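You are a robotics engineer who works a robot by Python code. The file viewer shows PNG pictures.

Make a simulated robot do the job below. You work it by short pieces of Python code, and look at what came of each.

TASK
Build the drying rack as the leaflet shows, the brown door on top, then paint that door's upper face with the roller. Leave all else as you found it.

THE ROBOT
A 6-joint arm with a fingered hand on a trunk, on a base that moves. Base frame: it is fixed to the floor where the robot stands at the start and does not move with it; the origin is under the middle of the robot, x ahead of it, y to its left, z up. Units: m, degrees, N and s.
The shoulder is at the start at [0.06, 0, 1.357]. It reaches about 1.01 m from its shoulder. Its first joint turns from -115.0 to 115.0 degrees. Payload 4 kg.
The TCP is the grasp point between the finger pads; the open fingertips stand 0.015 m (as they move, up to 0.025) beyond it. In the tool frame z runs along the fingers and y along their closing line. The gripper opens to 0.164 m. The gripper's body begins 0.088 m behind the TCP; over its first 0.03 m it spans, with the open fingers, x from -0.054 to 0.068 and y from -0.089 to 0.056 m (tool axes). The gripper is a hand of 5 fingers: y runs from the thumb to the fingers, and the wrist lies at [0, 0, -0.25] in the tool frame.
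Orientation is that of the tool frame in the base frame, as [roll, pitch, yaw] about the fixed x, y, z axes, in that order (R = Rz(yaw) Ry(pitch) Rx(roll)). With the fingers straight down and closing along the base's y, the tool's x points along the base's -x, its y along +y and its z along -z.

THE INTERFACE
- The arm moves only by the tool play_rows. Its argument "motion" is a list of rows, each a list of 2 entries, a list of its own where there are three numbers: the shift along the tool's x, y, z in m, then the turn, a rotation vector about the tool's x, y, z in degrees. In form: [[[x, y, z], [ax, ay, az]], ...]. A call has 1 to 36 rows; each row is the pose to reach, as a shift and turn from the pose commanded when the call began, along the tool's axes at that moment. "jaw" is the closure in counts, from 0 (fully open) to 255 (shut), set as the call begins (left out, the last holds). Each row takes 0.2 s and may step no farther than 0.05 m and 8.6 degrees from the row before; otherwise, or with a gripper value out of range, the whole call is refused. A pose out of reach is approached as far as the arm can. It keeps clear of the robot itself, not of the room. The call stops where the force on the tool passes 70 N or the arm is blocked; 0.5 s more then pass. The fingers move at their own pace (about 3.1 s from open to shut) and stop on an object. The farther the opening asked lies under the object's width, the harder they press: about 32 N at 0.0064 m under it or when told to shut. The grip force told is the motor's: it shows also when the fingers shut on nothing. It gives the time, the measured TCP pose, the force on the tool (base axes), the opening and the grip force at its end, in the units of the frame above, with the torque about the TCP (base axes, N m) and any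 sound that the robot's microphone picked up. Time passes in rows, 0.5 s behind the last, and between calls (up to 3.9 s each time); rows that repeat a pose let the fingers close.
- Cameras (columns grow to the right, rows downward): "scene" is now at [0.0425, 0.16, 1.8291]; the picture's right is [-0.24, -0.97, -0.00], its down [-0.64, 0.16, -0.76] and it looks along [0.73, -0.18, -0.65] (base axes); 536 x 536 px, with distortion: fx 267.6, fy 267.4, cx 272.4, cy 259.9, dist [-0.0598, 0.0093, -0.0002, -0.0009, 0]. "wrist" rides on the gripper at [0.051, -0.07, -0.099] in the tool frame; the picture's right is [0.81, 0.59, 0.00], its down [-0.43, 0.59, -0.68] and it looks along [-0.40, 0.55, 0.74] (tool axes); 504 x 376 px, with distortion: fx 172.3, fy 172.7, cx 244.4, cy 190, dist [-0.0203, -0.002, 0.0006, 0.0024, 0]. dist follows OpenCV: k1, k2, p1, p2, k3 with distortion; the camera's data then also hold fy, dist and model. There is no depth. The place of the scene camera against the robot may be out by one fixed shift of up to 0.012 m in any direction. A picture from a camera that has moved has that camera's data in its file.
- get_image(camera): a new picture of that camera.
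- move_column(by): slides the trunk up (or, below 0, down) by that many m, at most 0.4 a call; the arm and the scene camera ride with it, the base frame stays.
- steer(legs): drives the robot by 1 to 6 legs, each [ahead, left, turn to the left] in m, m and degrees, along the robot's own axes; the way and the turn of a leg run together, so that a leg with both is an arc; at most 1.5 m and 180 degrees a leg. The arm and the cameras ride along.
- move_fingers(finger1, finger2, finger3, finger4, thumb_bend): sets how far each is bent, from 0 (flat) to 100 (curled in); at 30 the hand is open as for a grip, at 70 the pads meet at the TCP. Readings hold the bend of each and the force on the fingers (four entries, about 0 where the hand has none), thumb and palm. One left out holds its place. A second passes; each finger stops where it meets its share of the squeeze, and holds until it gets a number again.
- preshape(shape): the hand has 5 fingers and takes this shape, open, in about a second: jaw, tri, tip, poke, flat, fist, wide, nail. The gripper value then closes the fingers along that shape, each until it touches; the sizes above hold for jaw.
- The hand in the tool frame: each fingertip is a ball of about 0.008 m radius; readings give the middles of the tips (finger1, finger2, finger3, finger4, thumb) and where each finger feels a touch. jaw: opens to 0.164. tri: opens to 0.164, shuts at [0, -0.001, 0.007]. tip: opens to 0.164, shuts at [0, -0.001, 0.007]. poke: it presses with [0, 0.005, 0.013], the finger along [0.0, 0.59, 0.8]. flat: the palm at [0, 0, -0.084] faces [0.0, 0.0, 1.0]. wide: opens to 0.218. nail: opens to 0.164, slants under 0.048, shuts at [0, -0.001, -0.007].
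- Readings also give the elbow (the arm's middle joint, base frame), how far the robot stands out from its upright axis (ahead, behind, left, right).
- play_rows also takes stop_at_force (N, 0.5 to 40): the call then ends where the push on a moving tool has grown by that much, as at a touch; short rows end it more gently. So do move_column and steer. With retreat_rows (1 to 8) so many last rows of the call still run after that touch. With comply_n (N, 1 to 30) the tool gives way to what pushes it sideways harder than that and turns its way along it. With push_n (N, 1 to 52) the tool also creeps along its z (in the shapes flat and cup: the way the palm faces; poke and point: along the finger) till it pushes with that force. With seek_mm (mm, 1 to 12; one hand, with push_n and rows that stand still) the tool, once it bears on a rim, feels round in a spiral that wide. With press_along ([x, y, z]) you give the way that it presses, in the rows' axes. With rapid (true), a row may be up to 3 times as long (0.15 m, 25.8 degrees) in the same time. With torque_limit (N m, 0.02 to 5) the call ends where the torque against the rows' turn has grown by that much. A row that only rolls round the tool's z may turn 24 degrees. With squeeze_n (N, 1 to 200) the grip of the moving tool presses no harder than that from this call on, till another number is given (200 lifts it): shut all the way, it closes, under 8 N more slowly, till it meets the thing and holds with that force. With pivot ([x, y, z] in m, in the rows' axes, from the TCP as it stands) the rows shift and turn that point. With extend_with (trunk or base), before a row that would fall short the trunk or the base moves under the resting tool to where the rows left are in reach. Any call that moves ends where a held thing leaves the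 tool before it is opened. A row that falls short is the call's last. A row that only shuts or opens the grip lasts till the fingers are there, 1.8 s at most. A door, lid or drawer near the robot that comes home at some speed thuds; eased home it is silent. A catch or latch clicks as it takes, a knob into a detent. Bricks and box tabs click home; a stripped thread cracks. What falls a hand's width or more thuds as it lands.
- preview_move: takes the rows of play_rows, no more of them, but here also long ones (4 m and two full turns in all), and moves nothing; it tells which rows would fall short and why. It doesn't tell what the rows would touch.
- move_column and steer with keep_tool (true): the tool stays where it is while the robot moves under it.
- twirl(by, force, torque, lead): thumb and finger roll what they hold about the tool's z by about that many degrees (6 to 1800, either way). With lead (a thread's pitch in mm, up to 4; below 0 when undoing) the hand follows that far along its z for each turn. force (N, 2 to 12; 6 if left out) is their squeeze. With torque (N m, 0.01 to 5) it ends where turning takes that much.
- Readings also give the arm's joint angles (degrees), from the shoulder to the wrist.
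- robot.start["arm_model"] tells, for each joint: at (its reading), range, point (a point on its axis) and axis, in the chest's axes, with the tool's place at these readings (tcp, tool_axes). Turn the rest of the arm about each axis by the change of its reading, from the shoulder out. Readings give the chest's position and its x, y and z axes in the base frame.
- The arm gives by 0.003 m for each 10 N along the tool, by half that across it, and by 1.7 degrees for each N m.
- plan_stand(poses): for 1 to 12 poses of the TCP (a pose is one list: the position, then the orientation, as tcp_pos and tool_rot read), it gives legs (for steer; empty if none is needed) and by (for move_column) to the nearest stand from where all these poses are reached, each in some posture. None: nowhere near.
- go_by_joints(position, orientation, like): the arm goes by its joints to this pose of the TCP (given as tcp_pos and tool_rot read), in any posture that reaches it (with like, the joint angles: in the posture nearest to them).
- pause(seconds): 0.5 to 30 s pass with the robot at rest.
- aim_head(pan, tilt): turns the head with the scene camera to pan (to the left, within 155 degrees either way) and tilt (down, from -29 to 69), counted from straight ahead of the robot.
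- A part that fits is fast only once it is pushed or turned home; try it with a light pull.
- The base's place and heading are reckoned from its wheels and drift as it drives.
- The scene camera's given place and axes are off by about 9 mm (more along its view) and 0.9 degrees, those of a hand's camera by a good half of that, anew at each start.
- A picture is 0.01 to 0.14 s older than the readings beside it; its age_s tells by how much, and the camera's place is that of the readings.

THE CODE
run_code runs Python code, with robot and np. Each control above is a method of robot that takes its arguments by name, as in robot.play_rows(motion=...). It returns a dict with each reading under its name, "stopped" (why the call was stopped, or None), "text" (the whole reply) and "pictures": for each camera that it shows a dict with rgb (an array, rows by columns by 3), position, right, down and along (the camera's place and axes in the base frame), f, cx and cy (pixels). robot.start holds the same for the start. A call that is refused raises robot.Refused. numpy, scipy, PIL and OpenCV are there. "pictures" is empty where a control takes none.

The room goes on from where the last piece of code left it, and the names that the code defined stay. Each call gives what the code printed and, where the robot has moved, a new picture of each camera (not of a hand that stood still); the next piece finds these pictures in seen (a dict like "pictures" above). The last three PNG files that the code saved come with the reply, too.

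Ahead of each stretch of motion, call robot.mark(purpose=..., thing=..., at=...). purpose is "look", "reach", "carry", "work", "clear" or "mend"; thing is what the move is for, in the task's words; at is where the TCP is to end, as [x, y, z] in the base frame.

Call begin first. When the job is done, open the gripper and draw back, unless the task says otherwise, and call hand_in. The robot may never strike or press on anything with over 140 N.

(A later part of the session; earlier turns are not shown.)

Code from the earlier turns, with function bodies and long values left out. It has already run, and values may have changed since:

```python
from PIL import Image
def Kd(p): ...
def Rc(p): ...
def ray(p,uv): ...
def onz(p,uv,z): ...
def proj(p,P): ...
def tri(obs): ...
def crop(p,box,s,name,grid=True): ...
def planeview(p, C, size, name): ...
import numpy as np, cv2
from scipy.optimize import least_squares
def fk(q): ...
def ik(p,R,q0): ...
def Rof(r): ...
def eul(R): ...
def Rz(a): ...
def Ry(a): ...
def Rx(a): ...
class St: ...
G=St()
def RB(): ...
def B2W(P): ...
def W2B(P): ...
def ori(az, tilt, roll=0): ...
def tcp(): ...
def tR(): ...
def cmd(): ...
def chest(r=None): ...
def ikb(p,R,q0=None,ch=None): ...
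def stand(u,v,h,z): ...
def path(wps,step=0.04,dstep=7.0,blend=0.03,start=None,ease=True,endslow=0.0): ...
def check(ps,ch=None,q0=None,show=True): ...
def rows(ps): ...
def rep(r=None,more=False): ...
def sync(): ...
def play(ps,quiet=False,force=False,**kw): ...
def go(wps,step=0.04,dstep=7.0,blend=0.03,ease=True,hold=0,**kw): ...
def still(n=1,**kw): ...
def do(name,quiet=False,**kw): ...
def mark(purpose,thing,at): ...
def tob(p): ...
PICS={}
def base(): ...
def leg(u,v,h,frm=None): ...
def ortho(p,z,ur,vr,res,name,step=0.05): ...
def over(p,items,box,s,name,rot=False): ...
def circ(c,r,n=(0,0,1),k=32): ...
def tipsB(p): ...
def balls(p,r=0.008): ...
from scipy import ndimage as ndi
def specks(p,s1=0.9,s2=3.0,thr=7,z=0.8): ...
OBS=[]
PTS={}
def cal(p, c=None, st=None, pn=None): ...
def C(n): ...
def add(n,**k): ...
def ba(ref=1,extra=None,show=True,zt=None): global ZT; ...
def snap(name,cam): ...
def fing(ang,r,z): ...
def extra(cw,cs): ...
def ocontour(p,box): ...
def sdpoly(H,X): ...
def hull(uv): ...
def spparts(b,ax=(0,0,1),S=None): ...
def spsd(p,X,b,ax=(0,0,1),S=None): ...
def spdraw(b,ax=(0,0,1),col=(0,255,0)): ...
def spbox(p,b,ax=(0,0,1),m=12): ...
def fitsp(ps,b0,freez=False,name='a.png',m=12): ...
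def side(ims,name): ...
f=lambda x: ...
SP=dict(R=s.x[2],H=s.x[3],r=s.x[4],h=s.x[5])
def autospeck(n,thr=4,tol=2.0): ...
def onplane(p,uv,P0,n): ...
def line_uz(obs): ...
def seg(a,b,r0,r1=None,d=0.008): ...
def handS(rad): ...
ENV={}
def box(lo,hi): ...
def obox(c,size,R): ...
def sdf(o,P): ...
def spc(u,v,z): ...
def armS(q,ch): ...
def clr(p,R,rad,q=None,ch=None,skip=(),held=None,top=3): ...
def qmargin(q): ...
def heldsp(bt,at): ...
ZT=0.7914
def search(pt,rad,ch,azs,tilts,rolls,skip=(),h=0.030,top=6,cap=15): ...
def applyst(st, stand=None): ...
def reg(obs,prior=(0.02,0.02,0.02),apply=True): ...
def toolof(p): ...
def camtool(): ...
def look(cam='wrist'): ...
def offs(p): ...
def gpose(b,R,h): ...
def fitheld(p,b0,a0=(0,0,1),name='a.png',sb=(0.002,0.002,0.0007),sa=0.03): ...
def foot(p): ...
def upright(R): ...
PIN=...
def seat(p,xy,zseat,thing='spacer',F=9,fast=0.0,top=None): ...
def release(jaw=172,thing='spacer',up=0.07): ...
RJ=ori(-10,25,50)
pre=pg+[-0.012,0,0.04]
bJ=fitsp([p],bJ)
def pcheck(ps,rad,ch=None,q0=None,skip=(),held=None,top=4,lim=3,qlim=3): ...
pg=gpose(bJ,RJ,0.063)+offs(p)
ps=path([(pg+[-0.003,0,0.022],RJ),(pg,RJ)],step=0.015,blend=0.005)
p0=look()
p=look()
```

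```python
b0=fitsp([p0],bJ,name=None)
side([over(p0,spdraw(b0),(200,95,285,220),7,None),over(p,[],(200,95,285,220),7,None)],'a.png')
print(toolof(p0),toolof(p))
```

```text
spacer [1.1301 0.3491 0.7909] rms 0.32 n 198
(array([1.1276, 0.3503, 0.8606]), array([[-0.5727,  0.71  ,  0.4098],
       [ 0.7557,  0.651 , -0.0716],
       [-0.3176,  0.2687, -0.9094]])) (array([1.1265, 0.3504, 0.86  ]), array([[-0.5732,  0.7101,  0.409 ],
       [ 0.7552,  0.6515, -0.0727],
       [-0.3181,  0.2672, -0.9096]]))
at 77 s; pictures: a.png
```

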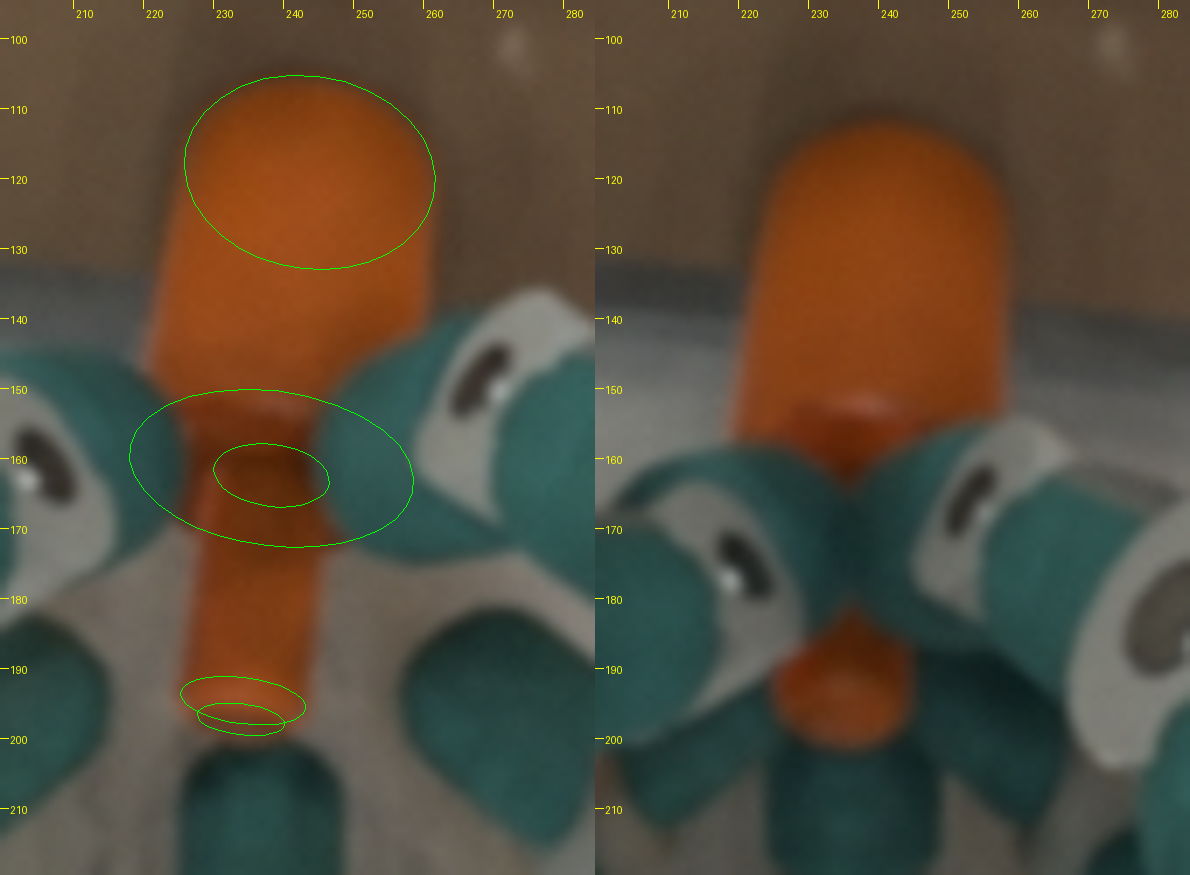

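```python
lib=r'''
def fitheld2(p,gt,at0,hg,name='a.png',sg=0.001,sa=0.1,show=True):
    # gt: grip point on the spacer's axis (tool frame), hg: its height over the foot
    tp,R=toolof(p); g0=tp+R@gt; a0=R@at0; x=np.zeros(5)
    def mk(x):
        a=a0+[x[3],x[4],0]; a/=np.linalg.norm(a); return g0+x[:3]-a*hg,a
    X0,ok=ocontour(p,spbox(p,*mk(x),m=14)); X0=X0[ok]
    for lim in(9,4,1.5):
        X=X0[np.abs(spsd(p,X0,*mk(x)))<lim]
        s=least_squares(lambda x:np.r_[spsd(p,X,*mk(x))/2.0,x[:3]/sg,x[3:]/sa],x,loss='soft_l1',x_scale=1e-3); x=s.x
    b,a=mk(x); G.bc=Rc(p).T@(b-p['position']); G.ac=Rc(p).T@a; G.bt=R.T@(b-tp); G.at=R.T@a
    if show: print('held foot',b.round(4),'axis',a.round(3),'n',len(X),'rms %.2f'%(2*np.sqrt((s.fun[:-5]**2).mean())),'in tool',G.bt.round(4),'grip shift',(x[:3]*1e3).round(1))
    if name: over(p,spdraw(b,a),spbox(p,b,a,m=20),7,name)
    return b,a
'''
exec(lib); open('lib6.py','a').write(lib)
tp,R=toolof(p0); gt=R.T@(b0+[0,0,0.063]-tp); print(gt); at0=R.T@[0,0,1.]
fitheld2(p,gt,at0,0.063,name=None)
ENV.pop('J'); hs=heldsp(G.bt,G.at); c0=cmd()[0]
ps=path([(c0+[-0.01,0,0.022],RJ),(c0+[-0.045,-0.003,0.06],RJ),((1.02,0.31,0.985),RJ),((0.96,0.16,1.03),RJ)],blend=0.01,step=0.03); pcheck(ps,0.013,held=hs,skip=('table',))
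mark('carry','spacer',(1.03,-0.40,0.93)); play(ps)
p=look(); fitheld2(p,gt,G.at,0.063)
```

```text
[-0.0002 -0.0008  0.0072]
held foot [1.1366 0.3474 0.7909] axis [-0.113  0.038  0.993] n 140 rms 0.36 in tool [ 0.0139 -0.0133  0.0672] grip shift [0.5 0.6 0.2]
n 14 maxerr 0.0 qmin [-17.  29.   0.  44. -21.  24. -29.] qmax [ -2.  75.   0. 103. -12.  39.  -8.] end [ -2.  29.   0. 103. -12.  24. -29.] dq 9
  clear [(18.5, 'sill', 'palm', 2), (21.3, 'wall', 'prox2', 0), (24.8, 'tray', 'mid4', 0), (29.2, 'leaflet', 'prox0', 0)]
t 80.0 tcp [0.9605 0.1605 1.0293] d [ 0.5  0.5 -0.7] F [-0.2 -0.6 -0.2] T [ 0.03 -0.02 -0.02] w 0.0106 gf 12.6 ff [11.5, 11.2, 12.0, 9.3, 13.2, 0.0] stop None
    touch: [[0.007, -0.002, 0.0075], [0.0038, 0.0059, 0.0056], [-0.005, 0.0054, 0.0049], [-0.0065, -0.0023, 0.0048], [-0.0008, -0.0077, 0.007]]
    joints allow a turn about the tool's z of: [200.0, -140.0]
    stops so far: 1
held foot [0.9739 0.155  0.9595] axis [-0.172  0.053  0.984] n 134 rms 0.51 in tool [ 0.0108 -0.0111  0.0691] grip shift [ 1.1  0.7 -0.5]
at 80 s; pictures: scene, wrist, a.png
```

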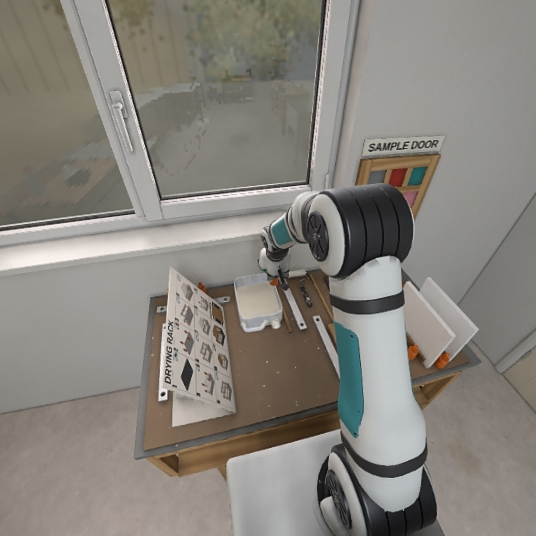

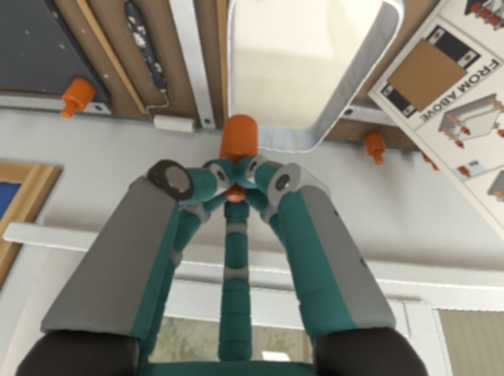

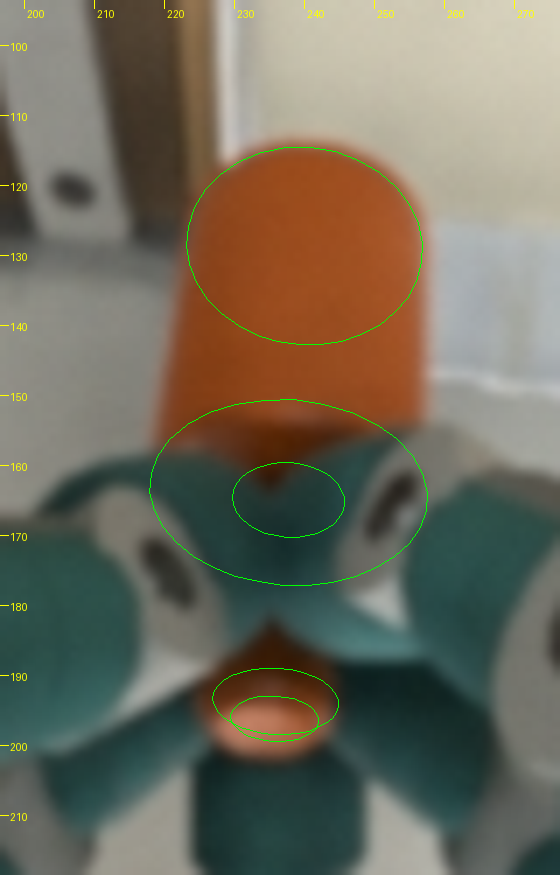

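```python
lib=r'''
def edgefit(p,sd,uv0,rng=3.5):
    pass
def ocontour(p,box):
    a=p['rgb'][box[1]:box[3],box[0]:box[2]].astype(np.float32); a=cv2.resize(a,None,fx=4,fy=4,interpolation=cv2.INTER_CUBIC)
    o=(a[...,0]-a[...,1])/(a[...,0]+25); rg=cv2.GaussianBlur(a[...,0]-a[...,1],(0,0),1.5)
    m=(o>0.27).astype(np.uint8); cs,_=cv2.findContours(m,cv2.RETR_EXTERNAL,cv2.CHAIN_APPROX_NONE)
    cs=[c.reshape(-1,2) for c in cs if len(c)>40]
    if not cs: return np.zeros((0,2)),np.zeros(0,bool)
    c=np.concatenate(cs)[::3]
    teal=cv2.dilate(((a[...,1]-a[...,0])>8).astype(np.uint8),np.ones((25,25),np.uint8))
    ok=(teal[c[:,1],c[:,0]]==0)&(c.min(1)>8)&(c[:,0]<a.shape[1]-9)&(c[:,1]<a.shape[0]-9)
    ms=cv2.GaussianBlur(m.astype(np.float32),(0,0),5); gy,gx=np.gradient(ms); n=-np.c_[gx[c[:,1],c[:,0]],gy[c[:,1],c[:,0]]]; n/=np.linalg.norm(n,axis=1,keepdims=True)+1e-9
    t=np.arange(-9,12.1,0.5); XY=c[:,None,:]+n[:,None,:]*t[None,:,None]
    pr=ndi.map_coordinates(rg,[XY[...,1],XY[...,0]],order=1,mode='nearest')
    g=np.clip(-np.gradient(pr,axis=1),0,None); g=np.clip(g-0.5*g.max(1,keepdims=True),0,None)
    tt=(g*t).sum(1)/(g.sum(1)+1e-9); ok&=(pr[:,0]-pr[:,-1])>15
    c=c+n*tt[:,None]
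    return (c+0.5)/4-0.5+box[:2],ok
def spparts(b,ax=(0,0,1),S=None):
    S=S or SP; ax=np.array(ax,float); ax/=np.linalg.norm(ax); b=np.array(b); c=S.get('c',0.001)
    return [[circ(b,S['R']-0.0005,ax),circ(b+ax*0.0005,S['R'],ax),circ(b+ax*S['H'],S['R'],ax)],[circ(b+ax*S['H'],S['r'],ax),circ(b+ax*(S['h']-c),S['r'],ax),circ(b+ax*S['h'],S['r']-c,ax)]]
'''
exec(lib); open('lib6.py','a').write(lib)
sets=[(['W1','W2','W3'],[0.8526,0.3256]),(['W11','W21'],[0.6277,0.5886]),([G.b5pic,'W31'],[1.130,0.349]),([G.b5pic,'W31'],[1.1263,0.4359]),(['W10','W24','W25'],[0.6543,-0.2771]),(['W24','W25','W26'],[0.8266,-0.2762])]
D=[]
for i,(ns,xy) in enumerate(sets):
    for n in ns:
        q=C(n); b=np.r_[xy,ZT]; X,ok=ocontour(q,spbox(q,b,m=6)); X=X[ok]
        if len(X): X=X[np.abs(spsd(q,X,b))<3]; D.append((i,q,X))
def f(x): return np.concatenate([spsd(q,X,[x[6+2*i],x[7+2*i],x[5]],S=dict(R=x[0],H=x[1],r=x[2],h=x[3],c=x[4])) for i,q,X in D])
s=least_squares(f,np.r_[.016,.0445,.0065,.074,0.0015,ZT,np.ravel([a[1] for a in sets])],loss='soft_l1',f_scale=0.3,x_scale=1e-3,diff_step=1e-5); print(s.x,np.sqrt((s.fun**2).mean()),ZT)
```

```text
[ 0.016   0.0441  0.0069  0.0725  0.0017  0.7926  0.8529  0.3255  0.6273  0.5895  1.1287  0.3493  1.125   0.4351  0.6553 -0.2768  0.8264 -0.2778] 0.533221106064411 0.7908802156927265
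at 80 s; pictures: none, as the robot has not moved
```

```python
SP=dict(R=0.016,H=0.0445,r=0.0069,h=0.073,c=0.0017); ZT=0.792
fitheld2(p,gt,G.at,0.062,name=None)
do('steer',legs=[leg(0.245,-0.24,0)],quiet=True); G.stand=5; print(base(),G.r['stopped'])
pS=look('scene'); nS=G.last
def autoreg(names,tol=3.5,thr=4,apply=True,extra=[]):
    ob=list(extra)
    for n in names:
        sp=specks(PICS[n],thr=thr) if PICS[n]['cam']=='scene' else specks(PICS[n],s1=1.3,s2=4.5,thr=thr)
        if len(sp)==0: continue
        for nm in [a for a in PTS if a[0] in 'tq' and a not in('q7','t15','q3')]:
            if ((PTS[nm]-C(n)['position'])@Rc(C(n)))[2]<0.05: continue
            e=proj(C(n),PTS[nm])[0]; d=np.linalg.norm(sp[:,:2]-e,axis=1)
            if d.min()<tol: ob.append((n,nm,sp[d.argmin(),:2]))
    print([o[1] if isinstance(o[1],str) else '' for o in ob]); reg(ob,apply=apply); return ob
ob=autoreg([nS])
Rp=upright(ori(-15,25,50)); print(np.degrees(np.arccos(-Rp[2,2]))); hs=heldsp(G.bt,G.at)
hov=np.r_[PIN['FR'],0.82+0.03]-Rp@G.bt
ps=path([(hov+[-0.01,0.01,0.05],Rp),(hov,Rp)],step=0.035); pcheck(ps,0.013,held=hs)
mark('carry','spacer',hov); play(ps)
p=look(); fitheld2(p,gt,G.at,0.062,name=None)
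over(p,[(circ(np.r_[PIN['FR'],0.819],0.0069),(255,0,0))]+spdraw(foot(p),Rc(p)@G.ac),(180,60,300,220),7,'a.png')
crop(look('scene'),(260,240,330,310),12,'b.png')
```

```text
held foot [0.9713 0.1554 0.9607] axis [-0.148  0.044  0.988] n 135 rms 0.23 in tool [ 0.0123 -0.0124  0.0669] grip shift [ 0.   0.4 -0.1]
[ 0.2464 -0.2338  0.0062] None
['t1', 't2', 't3', 't4', 't5', 't6', 'q1', 'q2', 't10', 't14', 'q6']
stand [ 0.12 -0.16  0.22] res [[-0.1, 0.1], [-0.2, 0.0], [0.0, -0.0], [-0.1, 0.1], [-0.3, 0.0], [-0.2, -0.2], [0.0, -0.3], [0.2, -0.1], [0.2, 0.3], [0.6, 0.1], [0.2, -0.3]]
15.948796963058196
n 10 maxerr 0.0 qmin [ -1.  30.   0.  59. -10.  24. -48.] qmax [ 13.  62.   0. 102.   1.  43. -30.] end [ 13.  62.   0.  59.   1.  43. -48.] dq 7
  clear [(35.5, 'plate', 'held', 9), (53.6, 'table', 'held', 9), (60.3, 'board', 'prox2', 9), (61.1, 'b3', 'held', 9)]
t 85.8 tcp [ 1.0536 -0.4017  0.9182] d [ 0.6 -0.8 -0.9] F [ 0.3  0.5 -0.6] T [ 0.03 -0.    0.03] w 0.0112 gf 12.4 ff [12.6, 10.7, 13.2, 8.5, 13.0, 0.1] stop None
    touch: [[0.0058, -0.0021, 0.0072], [0.0024, 0.0059, 0.0061], [-0.0053, 0.0053, 0.0047], [-0.0064, -0.0019, 0.0062], [0.0001, -0.0068, 0.0063]]
    joints allow a turn about the tool's z of: [220.0, -120.0]
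    stops so far: 1
held foot [ 1.0541 -0.402   0.8482] axis [ 0.015 -0.003  1.   ] n 136 rms 0.29 in tool [ 0.0126 -0.0127  0.0664] grip shift [0.2 0.2 0.2]
at 86 s; pictures: scene, wrist, a.png, b.png
```

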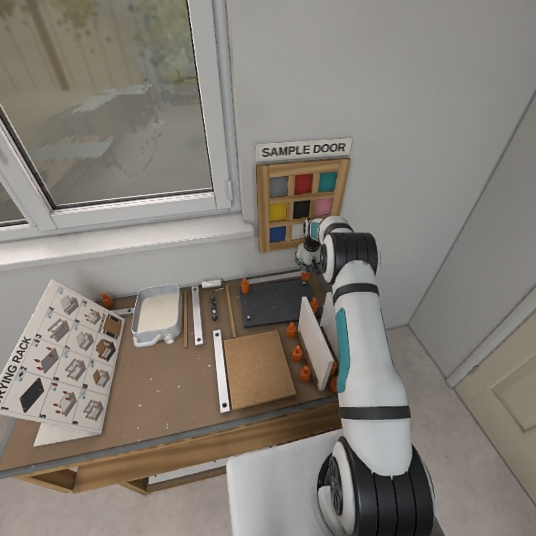

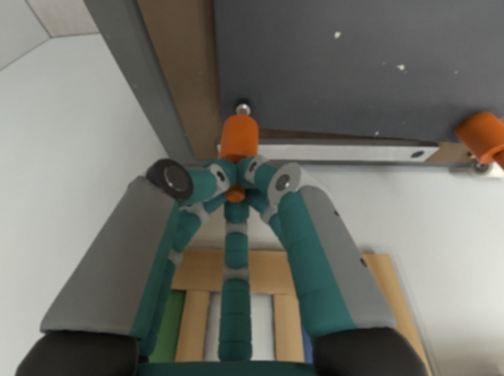

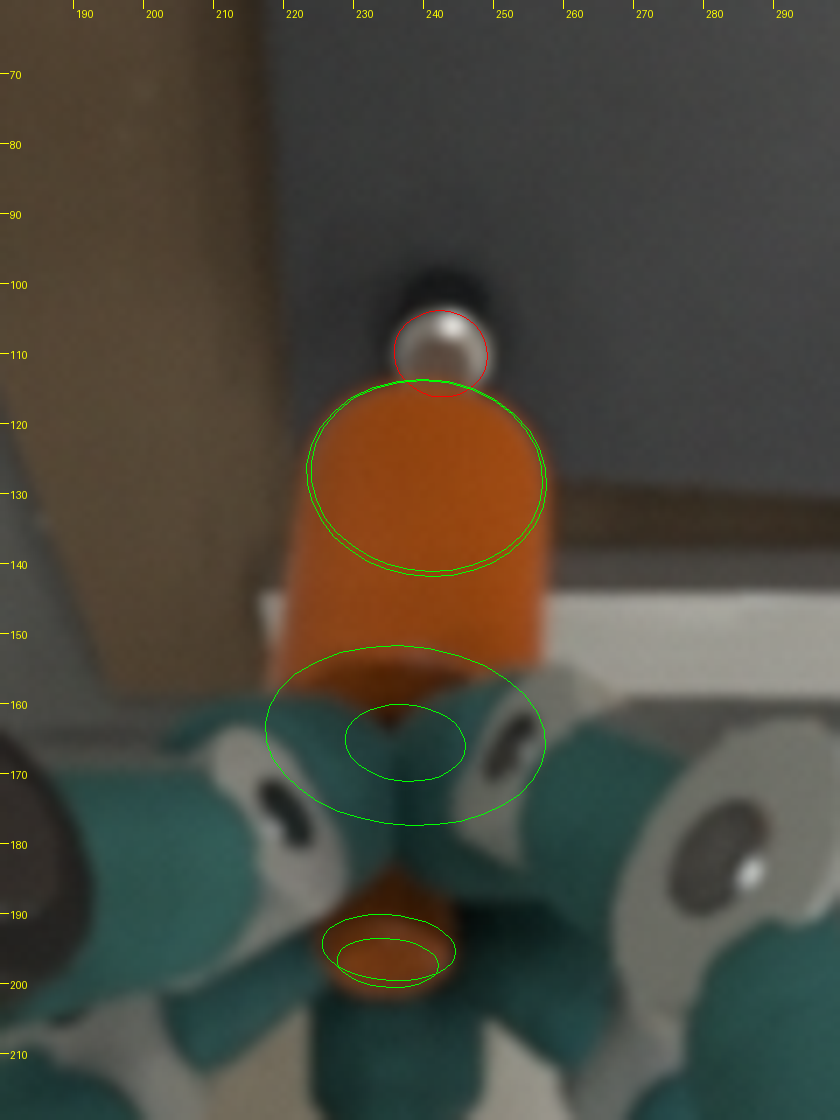

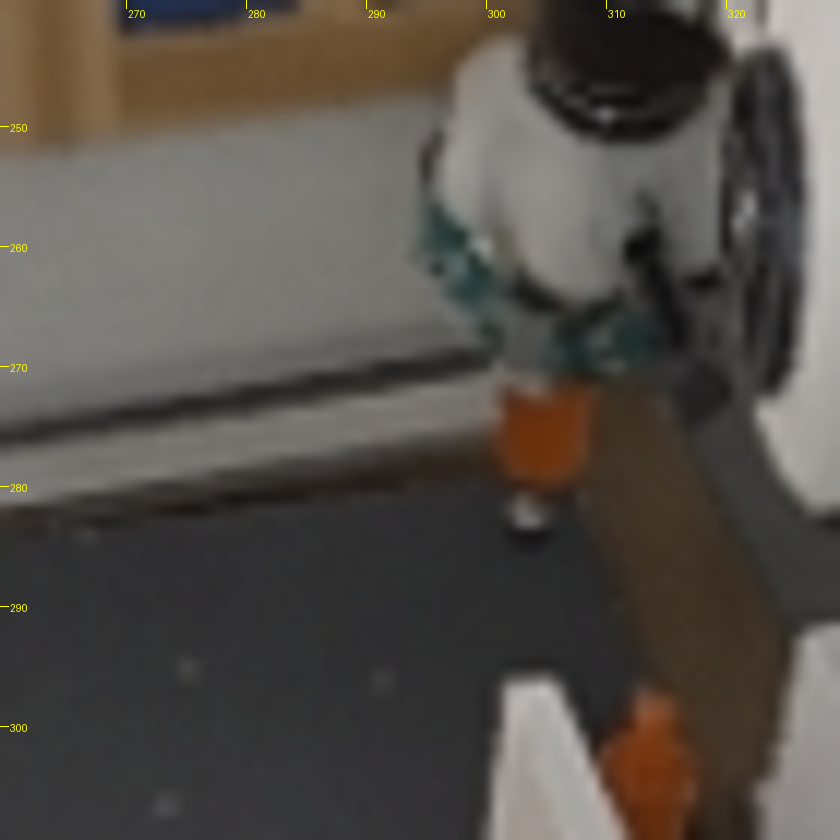

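```python
x=onz(p,[(242.8,109.8)],0.8195)[0]; print(x)
p=seat(p,x[:2],0.8095,F=8)
fitheld2(p,gt,G.at,0.062)
```

```text
[ 1.0537 -0.4011  0.8195]
shift [-0.4  0.9  0. ] drop -0.0387
t 89.0 tcp [ 1.0536 -0.3984  0.8768] d [1.  1.6 5.4] F [-0.   0.4  0.8] T [-0.06 -0.02 -0.04] w 0.0112 gf 17.6 ff [16.5, 15.7, 18.1, 13.1, 19.4, 0.0] stop stopped in row 12: the force on the tool changed by as much as was asked; the commanded pose now lies on the row's line, as far along as the tool got
    touch: [[0.0062, -0.002, 0.0076], [0.0036, 0.0064, 0.0063], [-0.0048, 0.0066, 0.0054], [-0.0065, -0.0019, 0.0041], [0.0001, -0.0072, 0.0061]]
    joints allow a turn about the tool's z of: [220.0, -120.0]
    stops so far: 1
    stopped in row 12: the force on the tool changed by as much as was asked; the commanded pose now lies on the row's line, as far along as the tool got
foot [ 1.0533 -0.4008  0.8077] above seat -1.8 mm
held foot [ 1.0536 -0.4015  0.8081] axis [0.004 0.014 1.   ] n 137 rms 0.35 in tool [ 0.0117 -0.0129  0.0662] grip shift [0.1 0.5 0.6]
at 89 s; pictures: scene, wrist, a.png
```

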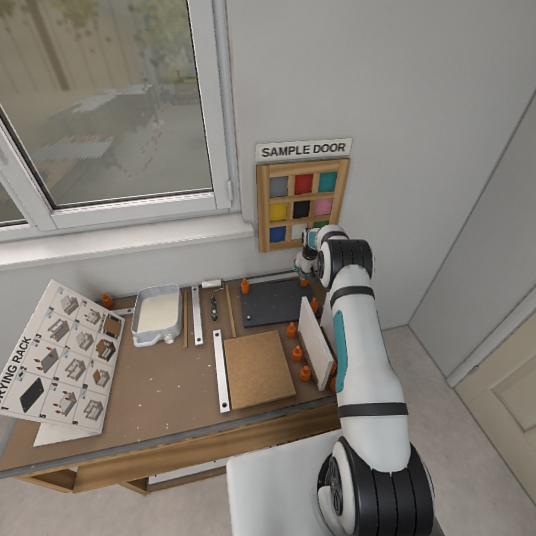

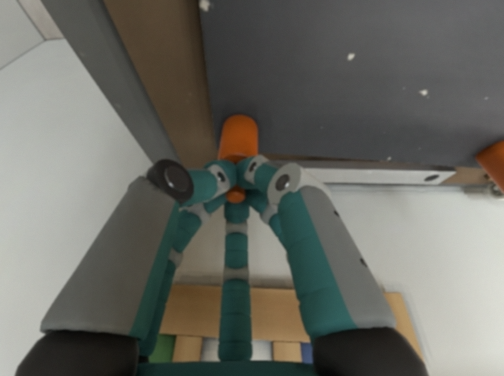

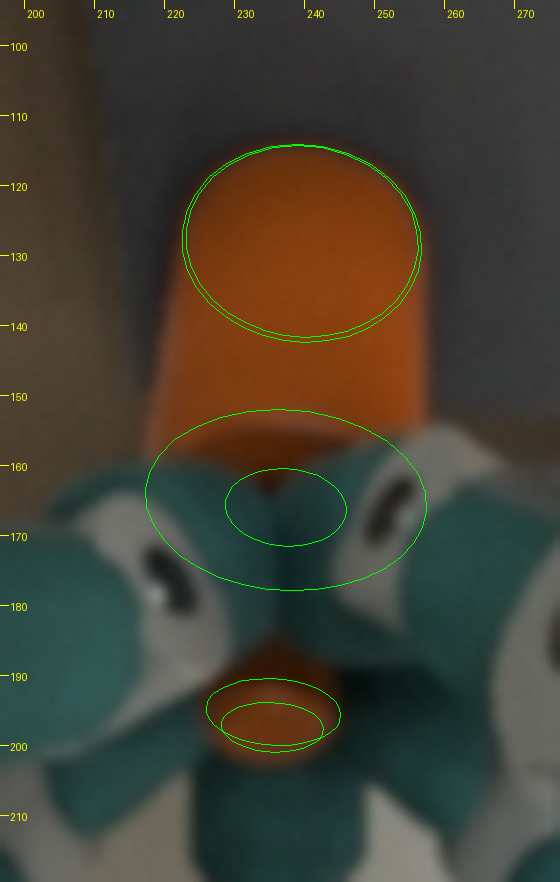

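```python
PIN['FR']=np.array([1.0537,-0.4011]); ENV['FR1']=spc(1.0537,-0.4011,0.8095); bK=np.array([1.1255,0.4353,ZT]); ENV['K']=spc(*bK)
ENV['leaflet']=obox((0.826,0.434,0.921),(0.43,0.006,0.308),Rx(-29.6))
for st in(stand(0.25,0.30,0,1.207),stand(0.25,0.30,0,1.14)):
    print(st[0]); search(bK,0.024,st,range(30,71,5),(28,31,34),range(-40,100,8),skip=('K','table'),h=0.063,top=5)
```

```text
[0.25  0.3   1.207]
50 31 48 [  -3.   81.    0.   36.   32.   46. -115.] [(10.0, 'wall', 'prox3'), (10.4, 'leaflet', 'palm'), (14.7, 'sill', 'wrist')]
55 34 40 [  -1.   83.    0.   33.   37.   48. -115.] [(9.6, 'wall', 'prox3'), (10.1, 'leaflet', 'prox0'), (12.7, 'sill', 'wrist')]
55 34 48 [  -1.   83.    0.   33.   37.   48. -123.] [(9.0, 'wall', 'prox3'), (10.1, 'leaflet', 'prox1'), (12.7, 'sill', 'wrist')]
50 34 48 [  -2.   80.    0.   40.   38.   43. -120.] [(8.8, 'leaflet', 'prox1'), (11.9, 'wall', 'prox3'), (21.4, 'sill', 'wrist')]
45 28 48 [  -4.   81.    0.   36.   26.   45. -105.] [(8.0, 'leaflet', 'prox0'), (10.9, 'wall', 'prox3'), (14.9, 'sill', 'wrist')]
[0.25 0.3  1.14]
50 31 48 [  -3.   73.    0.   42.   31.   48. -113.] [(10.0, 'wall', 'prox3'), (10.4, 'leaflet', 'palm'), (14.7, 'sill', 'wrist')]
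55 34 40 [  -1.   74.    0.   40.   36.   50. -113.] [(9.6, 'wall', 'prox3'), (10.1, 'leaflet', 'prox0'), (12.7, 'sill', 'wrist')]
55 34 48 [  -1.   74.    0.   40.   36.   50. -121.] [(9.0, 'wall', 'prox3'), (10.1, 'leaflet', 'prox1'), (12.7, 'sill', 'wrist')]
50 34 48 [  -2.   72.    0.   45.   36.   45. -118.] [(8.8, 'leaflet', 'prox1'), (11.9, 'wall', 'prox3'), (21.4, 'sill', 'wrist')]
45 28 48 [  -4.   72.    0.   41.   25.   47. -103.] [(8.0, 'leaflet', 'prox0'), (10.9, 'wall', 'prox3'), (14.9, 'sill', 'wrist')]
at 89 s; pictures: none, as the robot has not moved
```

```python
RK=ori(50,31,48); c0,R0=cmd(); b=base()
ps=path([(c0+[-0.003,0,0.035],R0),((1.0,-0.36,0.98),ori(5,20,50)),((0.99,b[1]+0.03,0.99),RK)],blend=0.02); pcheck(ps,0.025,lim=0)
release(203); play(ps)
mark('reach','spacer',(1.09,0.40,0.90))
do('steer',legs=[leg(0.245,0.30,0)],quiet=True); G.stand=6; print(base(),G.r['stopped'])
pS=look('scene'); nS=G.last; p=look(); ob=autoreg([nS])
p=C(G.last); print(fitsp([p],bK,m=8))
```

```text
n 13 maxerr 0.0 qmin [   7.   43.    0.   59.    1.   33. -136.] qmax [ 13.  65.   0.  88.  43.  41. -47.] end [   7.   43.    0.   87.   43.   39. -136.] dq 10
  clear [(9.9, 'FR1', 'tip3', 0), (45.9, 'door2', 'cam', 3), (52.9, 'board', 'prox2', 0), (56.9, 'plate', 'tip0', 0)]
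open 0.0339 0.0
t 93.8 tcp [ 0.9886 -0.2085  0.9898] d [-1.4 -2.  -0.2] F [ 0.3  0.3 -0.3] T [ 0.   -0.06  0.01] w 0.0343 gf 0.1 ff [0.1, 0.0, 0.1, 0.0, 0.0, 0.1] stop None
    joints allow a turn about the tool's z of: [310.0, -30.0]
    stops so far: 1
[0.2393 0.2989 0.0221] None
['t1', 't2', 't3', 't4', 't5', 'q2', 't17']
stand [4.27 8.97 0.07] res [[0.1, 0.1], [0.0, 0.2], [-0.1, -0.1], [-0.2, 0.2], [0.1, 0.1], [-0.2, -0.4], [0.3, -0.2]]
spacer [1.1294 0.4349 0.792 ] rms 0.36 n 109
[1.1294 0.4349 0.792 ]
at 97 s; pictures: scene, wrist, a.png
```

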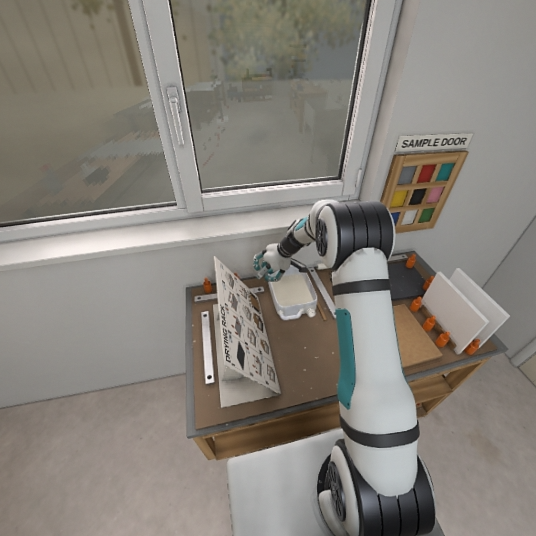

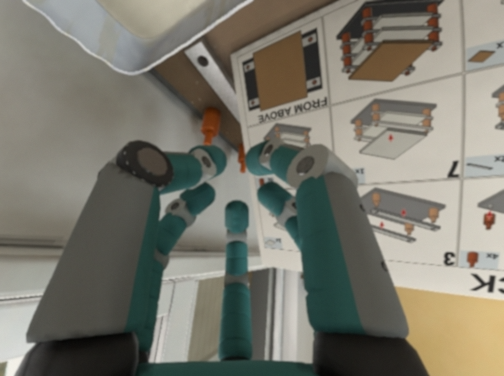

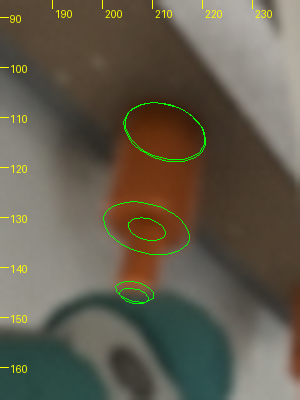

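```python
G.leafpic=G.last
n=np.array([0,np.cos(np.radians(29.6)),-np.sin(np.radians(29.6))])
print(onplane(p,[(231,55),(264,266)],(0.826,0.431,0.921),n), tri([(p,(264,266)),(C(nS),(215,256.5))]),tri([(p,(231,55)),(C('W29'),(357.5,104.5))]))
Image.fromarray(p['rgb']).crop((220,0,504,300)).rotate(180).resize((1136,1200),Image.BICUBIC).save('a.png')
bK=np.array([1.127,0.4352,ZT]); ENV['K']=spc(*bK)
pg=gpose(bK,RK,0.063); pre=pg-RK[:,2]*0.03+[0,0,0.008]
ps=path([(pre+[-0.03,-0.075,0.035],RK),(pre+[-0.006,-0.02,0.008],RK),(pre,RK)],step=0.025,blend=0.01); pcheck(ps,0.025)
pcheck(path([(pg+[-0.002,-0.002,0.015],RK),(pg,RK)],start=(pre,RK),step=0.01,blend=0.004),0.025,lim=-5)
```

```text
[[1.036  0.3577 0.7919]
 [1.0333 0.5088 1.058 ]] (array([1.0295, 0.5013, 1.0564]), [array([ 0.4, -0.4]), array([ 0. , -0.2])]) (array([1.0353, 0.3579, 0.7934]), [array([0.4, 0.7]), array([-0.6, -0.2])])
n 11 maxerr 0.0 qmin [  -1.   44.    0.   42.   33.   40. -135.] qmax [   7.   75.    0.   86.   42.   46. -117.] end [  -1.   75.    0.   42.   33.   46. -117.] dq 7
  clear [(5.9, 'leaflet', 'prox1', 9), (9.1, 'sill', 'palm', 7), (17.9, 'wall', 'prox3', 10), (26.3, 'K', 'tip4', 10)]
n 6 maxerr 0.0 qmin [  -2.   76.    0.   32.   31.   46. -116.] qmax [  -1.   83.    0.   42.   33.   48. -114.] end [  -2.   83.    0.   32.   31.   48. -114.] dq 3
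  clear [(2.3, 'K', 'tip0', 5), (7.4, 'leaflet', 'prox1', 0), (7.9, 'wall', 'prox3', 5), (13.2, 'sill', 'wrist', 5)]
at 97 s; pictures: a.png
```

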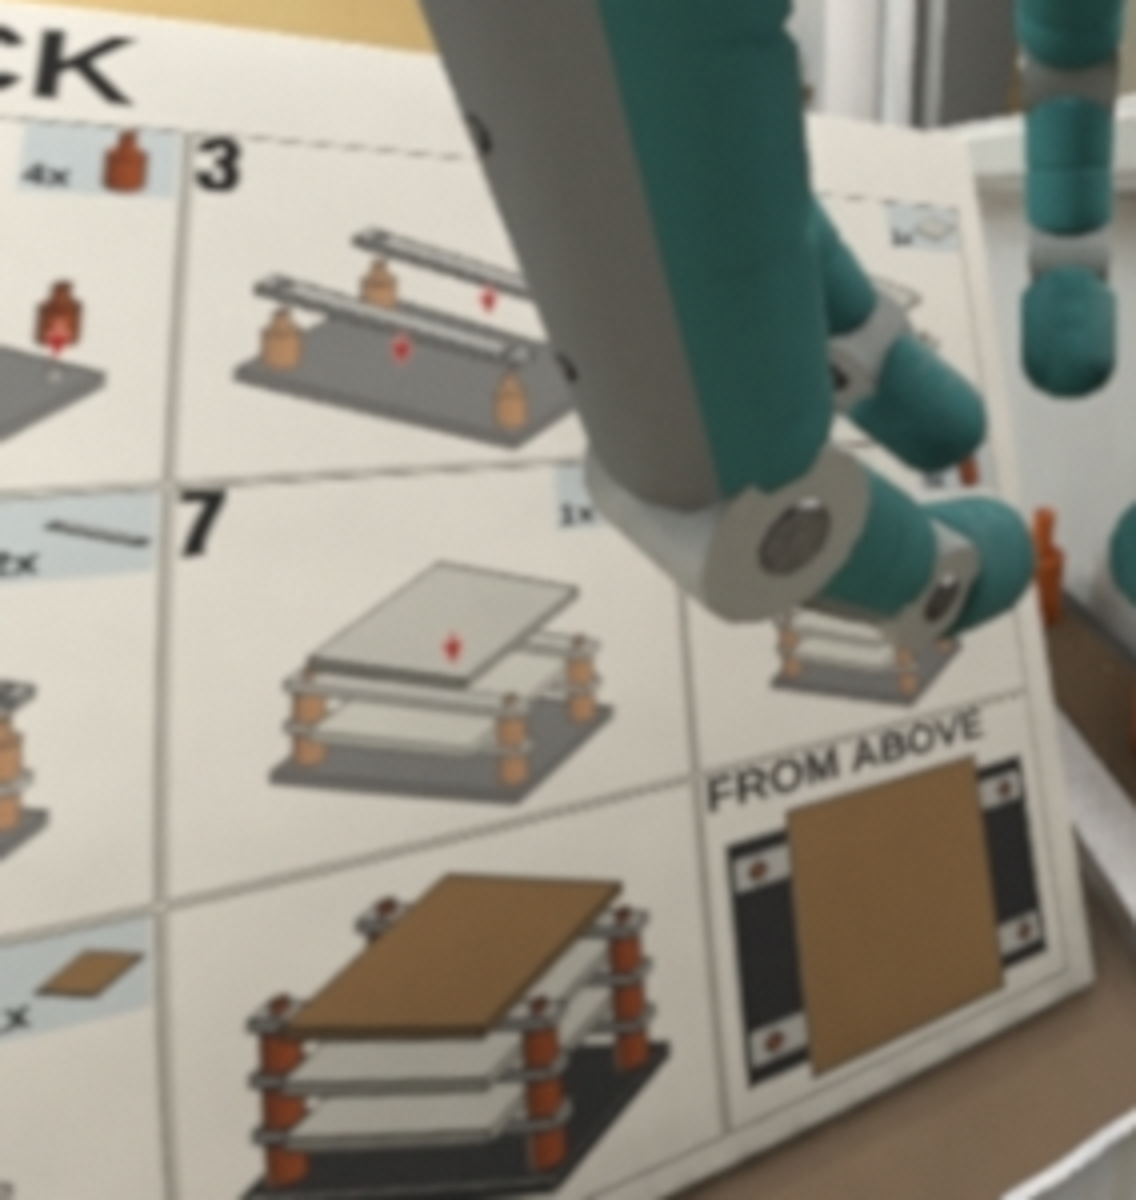

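```python
ENV['leaflet']=obox((0.824,0.434,0.921),(0.425,0.006,0.308),Rx(-29.6))
play(ps); p=look(); print(offs(p)); bK=fitsp([p],bK,m=8)
```

```text
t 99.7 tcp [1.1126 0.4182 0.8931] d [-2.2 -2.4 -1.6] F [-0.  -0.2 -0.1] T [-0.01  0.    0.  ] w 0.0343 gf 0.1 ff [0.0, 0.0, 0.1, 0.1, 0.1, 0.0] stop None
    joints allow a turn about the tool's z of: [290.0, -50.0]
    stops so far: 1
[0.0022 0.0025 0.0014]
spacer [1.127  0.4343 0.792 ] rms 0.38 n 212
at 100 s; pictures: scene, wrist, a.png
```

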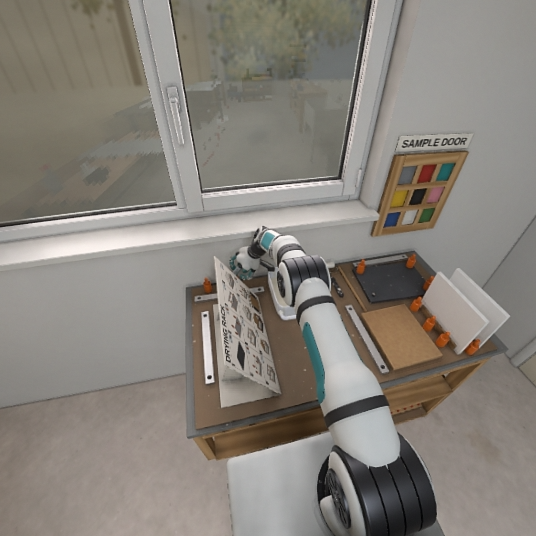

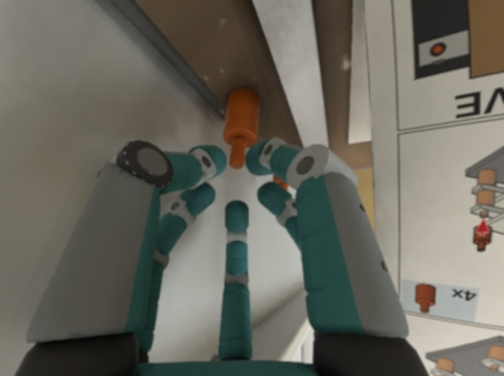

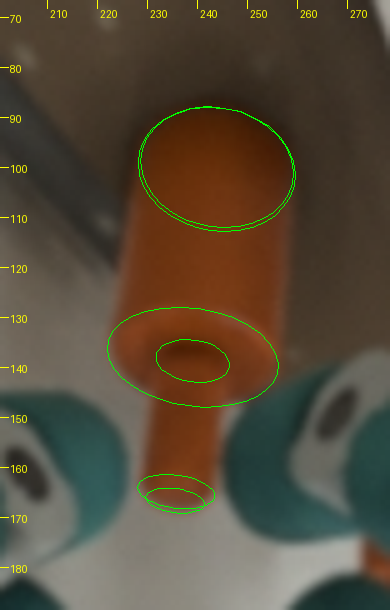

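```python
o=offs(p); pg=gpose(bK,RK,0.0625)+o
go([(pg+[-0.002,-0.002,0.015],RK),(pg,RK)],step=0.012,blend=0.004,quiet=True); p0=look(); b0=fitsp([p0],bK,name=None,m=8)
still(3,jaw=255,squeeze_n=18)
tp,R=toolof(p0); gt=R.T@(b0+[0,0,0.0625]-tp); print(gt); p=look(); fitheld2(p,gt,R.T@[0,0,1.],0.0625,name=None)
ENV.pop('K'); hs=heldsp(G.bt,G.at); c0=cmd()[0]
ps=path([(c0+[-0.007,-0.01,0.018],RK),(c0+[-0.02,-0.05,0.045],RK),(c0+[-0.06,-0.10,0.095],RK),((0.99,0.27,1.0),ori(25,25,48))],blend=0.008,step=0.025); pcheck(ps,0.013,held=hs,skip=('table',))
assert G.r['grip_width']>0.006
mark('carry','spacer',(0.92,-0.13,0.92)); play(ps)
p=look(); fitheld2(p,gt,G.at,0.0625)
```

```text
spacer [1.1279 0.4345 0.792 ] rms 0.49 n 226
t 103.2 tcp [1.1249 0.4312 0.8595] d [-2.  -2.9 -2.4] F [ 0.4 -0.5  1.1] T [-0.   -0.02  0.01] w 0.012 gf 17.3 ff [15.2, 17.1, 14.6, 18.2, 14.5, 0.0] stop None
    mean force: [0.05, 0.06, 0.41]
    touch: [[0.0072, -0.0016, 0.0076], [0.0041, 0.0061, 0.0061], [-0.0062, 0.0069, 0.0044], [-0.007, -0.0025, 0.0042], [0.0004, -0.0065, 0.0073]]
    joints allow a turn about the tool's z of: [280.0, -50.0]
    stops so far: 1
[0.0006 0.0001 0.0075]
held foot [1.1332 0.4401 0.7929] axis [-0.081 -0.091  0.993] n 156 rms 0.15 in tool [ 0.0186 -0.0175  0.0644] grip shift [ 0.4 -0.2  0.3]
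n 13 maxerr 0.0 qmin [  -1.   40.    0.   33.   26.   32. -127.] qmax [   8.   82.    0.   89.   37.   48. -101.] end [   8.   40.    0.   89.   26.   32. -101.] dq 7
  clear [(6.5, 'sill', 'palm', 4), (15.4, 'wall', 'prox3', 0), (18.0, 'leaflet', 'palm', 0), (34.0, 'b5', 'held', 1)]
t 106.1 tcp [0.9887 0.268  0.9986] d [-1.3 -2.  -1.4] F [-0.4 -0.2 -0.7] T [ 0.04 -0.02 -0.01] w 0.0121 gf 18.2 ff [14.3, 16.8, 15.4, 18.0, 14.3, 0.0] stop None
    touch: [[0.007, -0.0018, 0.0087], [0.0034, 0.0063, 0.0056], [-0.0059, 0.0067, 0.0051], [-0.0066, -0.0017, 0.0051], [-0.0001, -0.0072, 0.0058]]
    joints allow a turn about the tool's z of: [270.0, -70.0]
    stops so far: 1
held foot [0.9944 0.2705 0.9311] axis [-0.049 -0.018  0.999] n 150 rms 0.23 in tool [ 0.0173 -0.0161  0.0652] grip shift [ 0.2 -0.3  0.2]
at 106 s; pictures: scene, wrist, a.png
```

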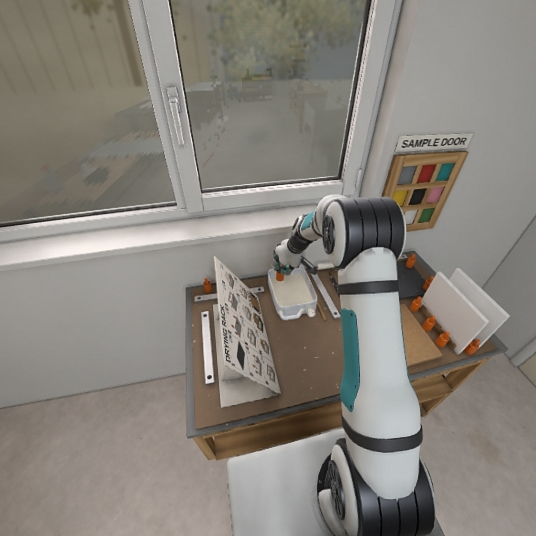

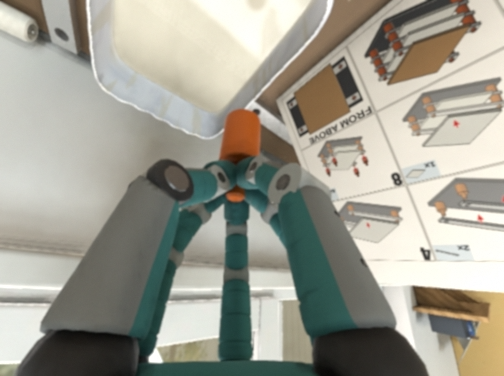

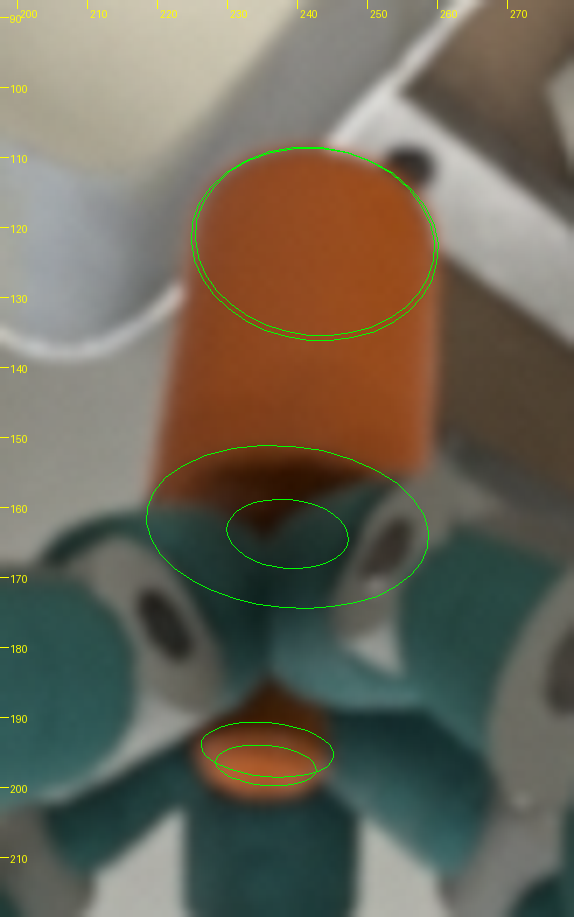

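```python
do('steer',legs=[leg(0.245,-0.08,0)],quiet=True); G.stand=7; print(base(),G.r['stopped'])
pS=look('scene'); nS=G.last; p=look(); nW=G.last; ob=autoreg([nS,nW])
Rp=upright(ori(0,25,48)); hs=heldsp(G.bt,G.at)
hov=np.r_[PIN['NL'],0.82+0.03]-Rp@G.bt
ps=path([(hov+[0.0,0.0,0.03],Rp),(hov,Rp)],step=0.035); pcheck(ps,0.013,held=hs)
mark('carry','spacer',hov); play(ps)
p=look(); fitheld2(p,gt,G.at,0.0625,name=None)
over(p,[(circ(np.r_[PIN['NL'],0.819],0.0069),(255,0,0))]+spdraw(foot(p),Rc(p)@G.ac),(180,60,300,220),6,'a.png')
crop(C(nW),(0,0,504,250),3,'b.png')
```

```text
[ 0.2474 -0.0872  0.2947] None
['t1', 't2', 't3', 't4', 't5', 't6', 'q1', 'q2', 't10', 'q4', 'q4']
stand [-1.46 -0.45  0.21] res [[0.2, -0.0], [-0.2, -0.1], [0.3, -0.2], [0.1, -0.1], [0.2, -0.2], [-0.2, -0.3], [0.2, -0.3], [0.2, 0.3], [0.3, 0.2], [0.2, -0.3], [1.5, 0.0]]
n 7 maxerr 0.0 qmin [  5.  36.   0.  91.   9.  14. -99.] qmax [  8.  39.   0. 105.  25.  31. -61.] end [  5.  39.   0. 105.  10.  14. -62.] dq 11
  clear [(35.5, 'plate', 'held', 6), (53.6, 'table', 'held', 6), (76.3, 'brown', 'held', 6), (76.6, 'FL1', 'held', 0)]
t 110.5 tcp [ 0.9172 -0.1328  0.9172] d [-2.2 -1.5 -2.2] F [-0.7 -0.6 -0.1] T [-0.01  0.02 -0.04] w 0.0118 gf 18.2 ff [13.7, 17.5, 15.7, 19.3, 13.2, 0.0] stop None
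    touch: [[0.0057, -0.0019, 0.007], [0.0036, 0.0065, 0.0066], [-0.0059, 0.0072, 0.0042], [-0.0083, -0.0019, 0.006], [-0.0013, -0.0065, 0.0062]]
    joints allow a turn about the tool's z of: [240.0, -110.0]
    stops so far: 1
held foot [ 0.9215 -0.1309  0.8474] axis [-0.006 -0.02   1.   ] n 149 rms 0.17 in tool [ 0.0171 -0.0154  0.0654] grip shift [ 0.  -0.9  0.3]
at 110 s; pictures: scene, wrist, a.png, b.png
```

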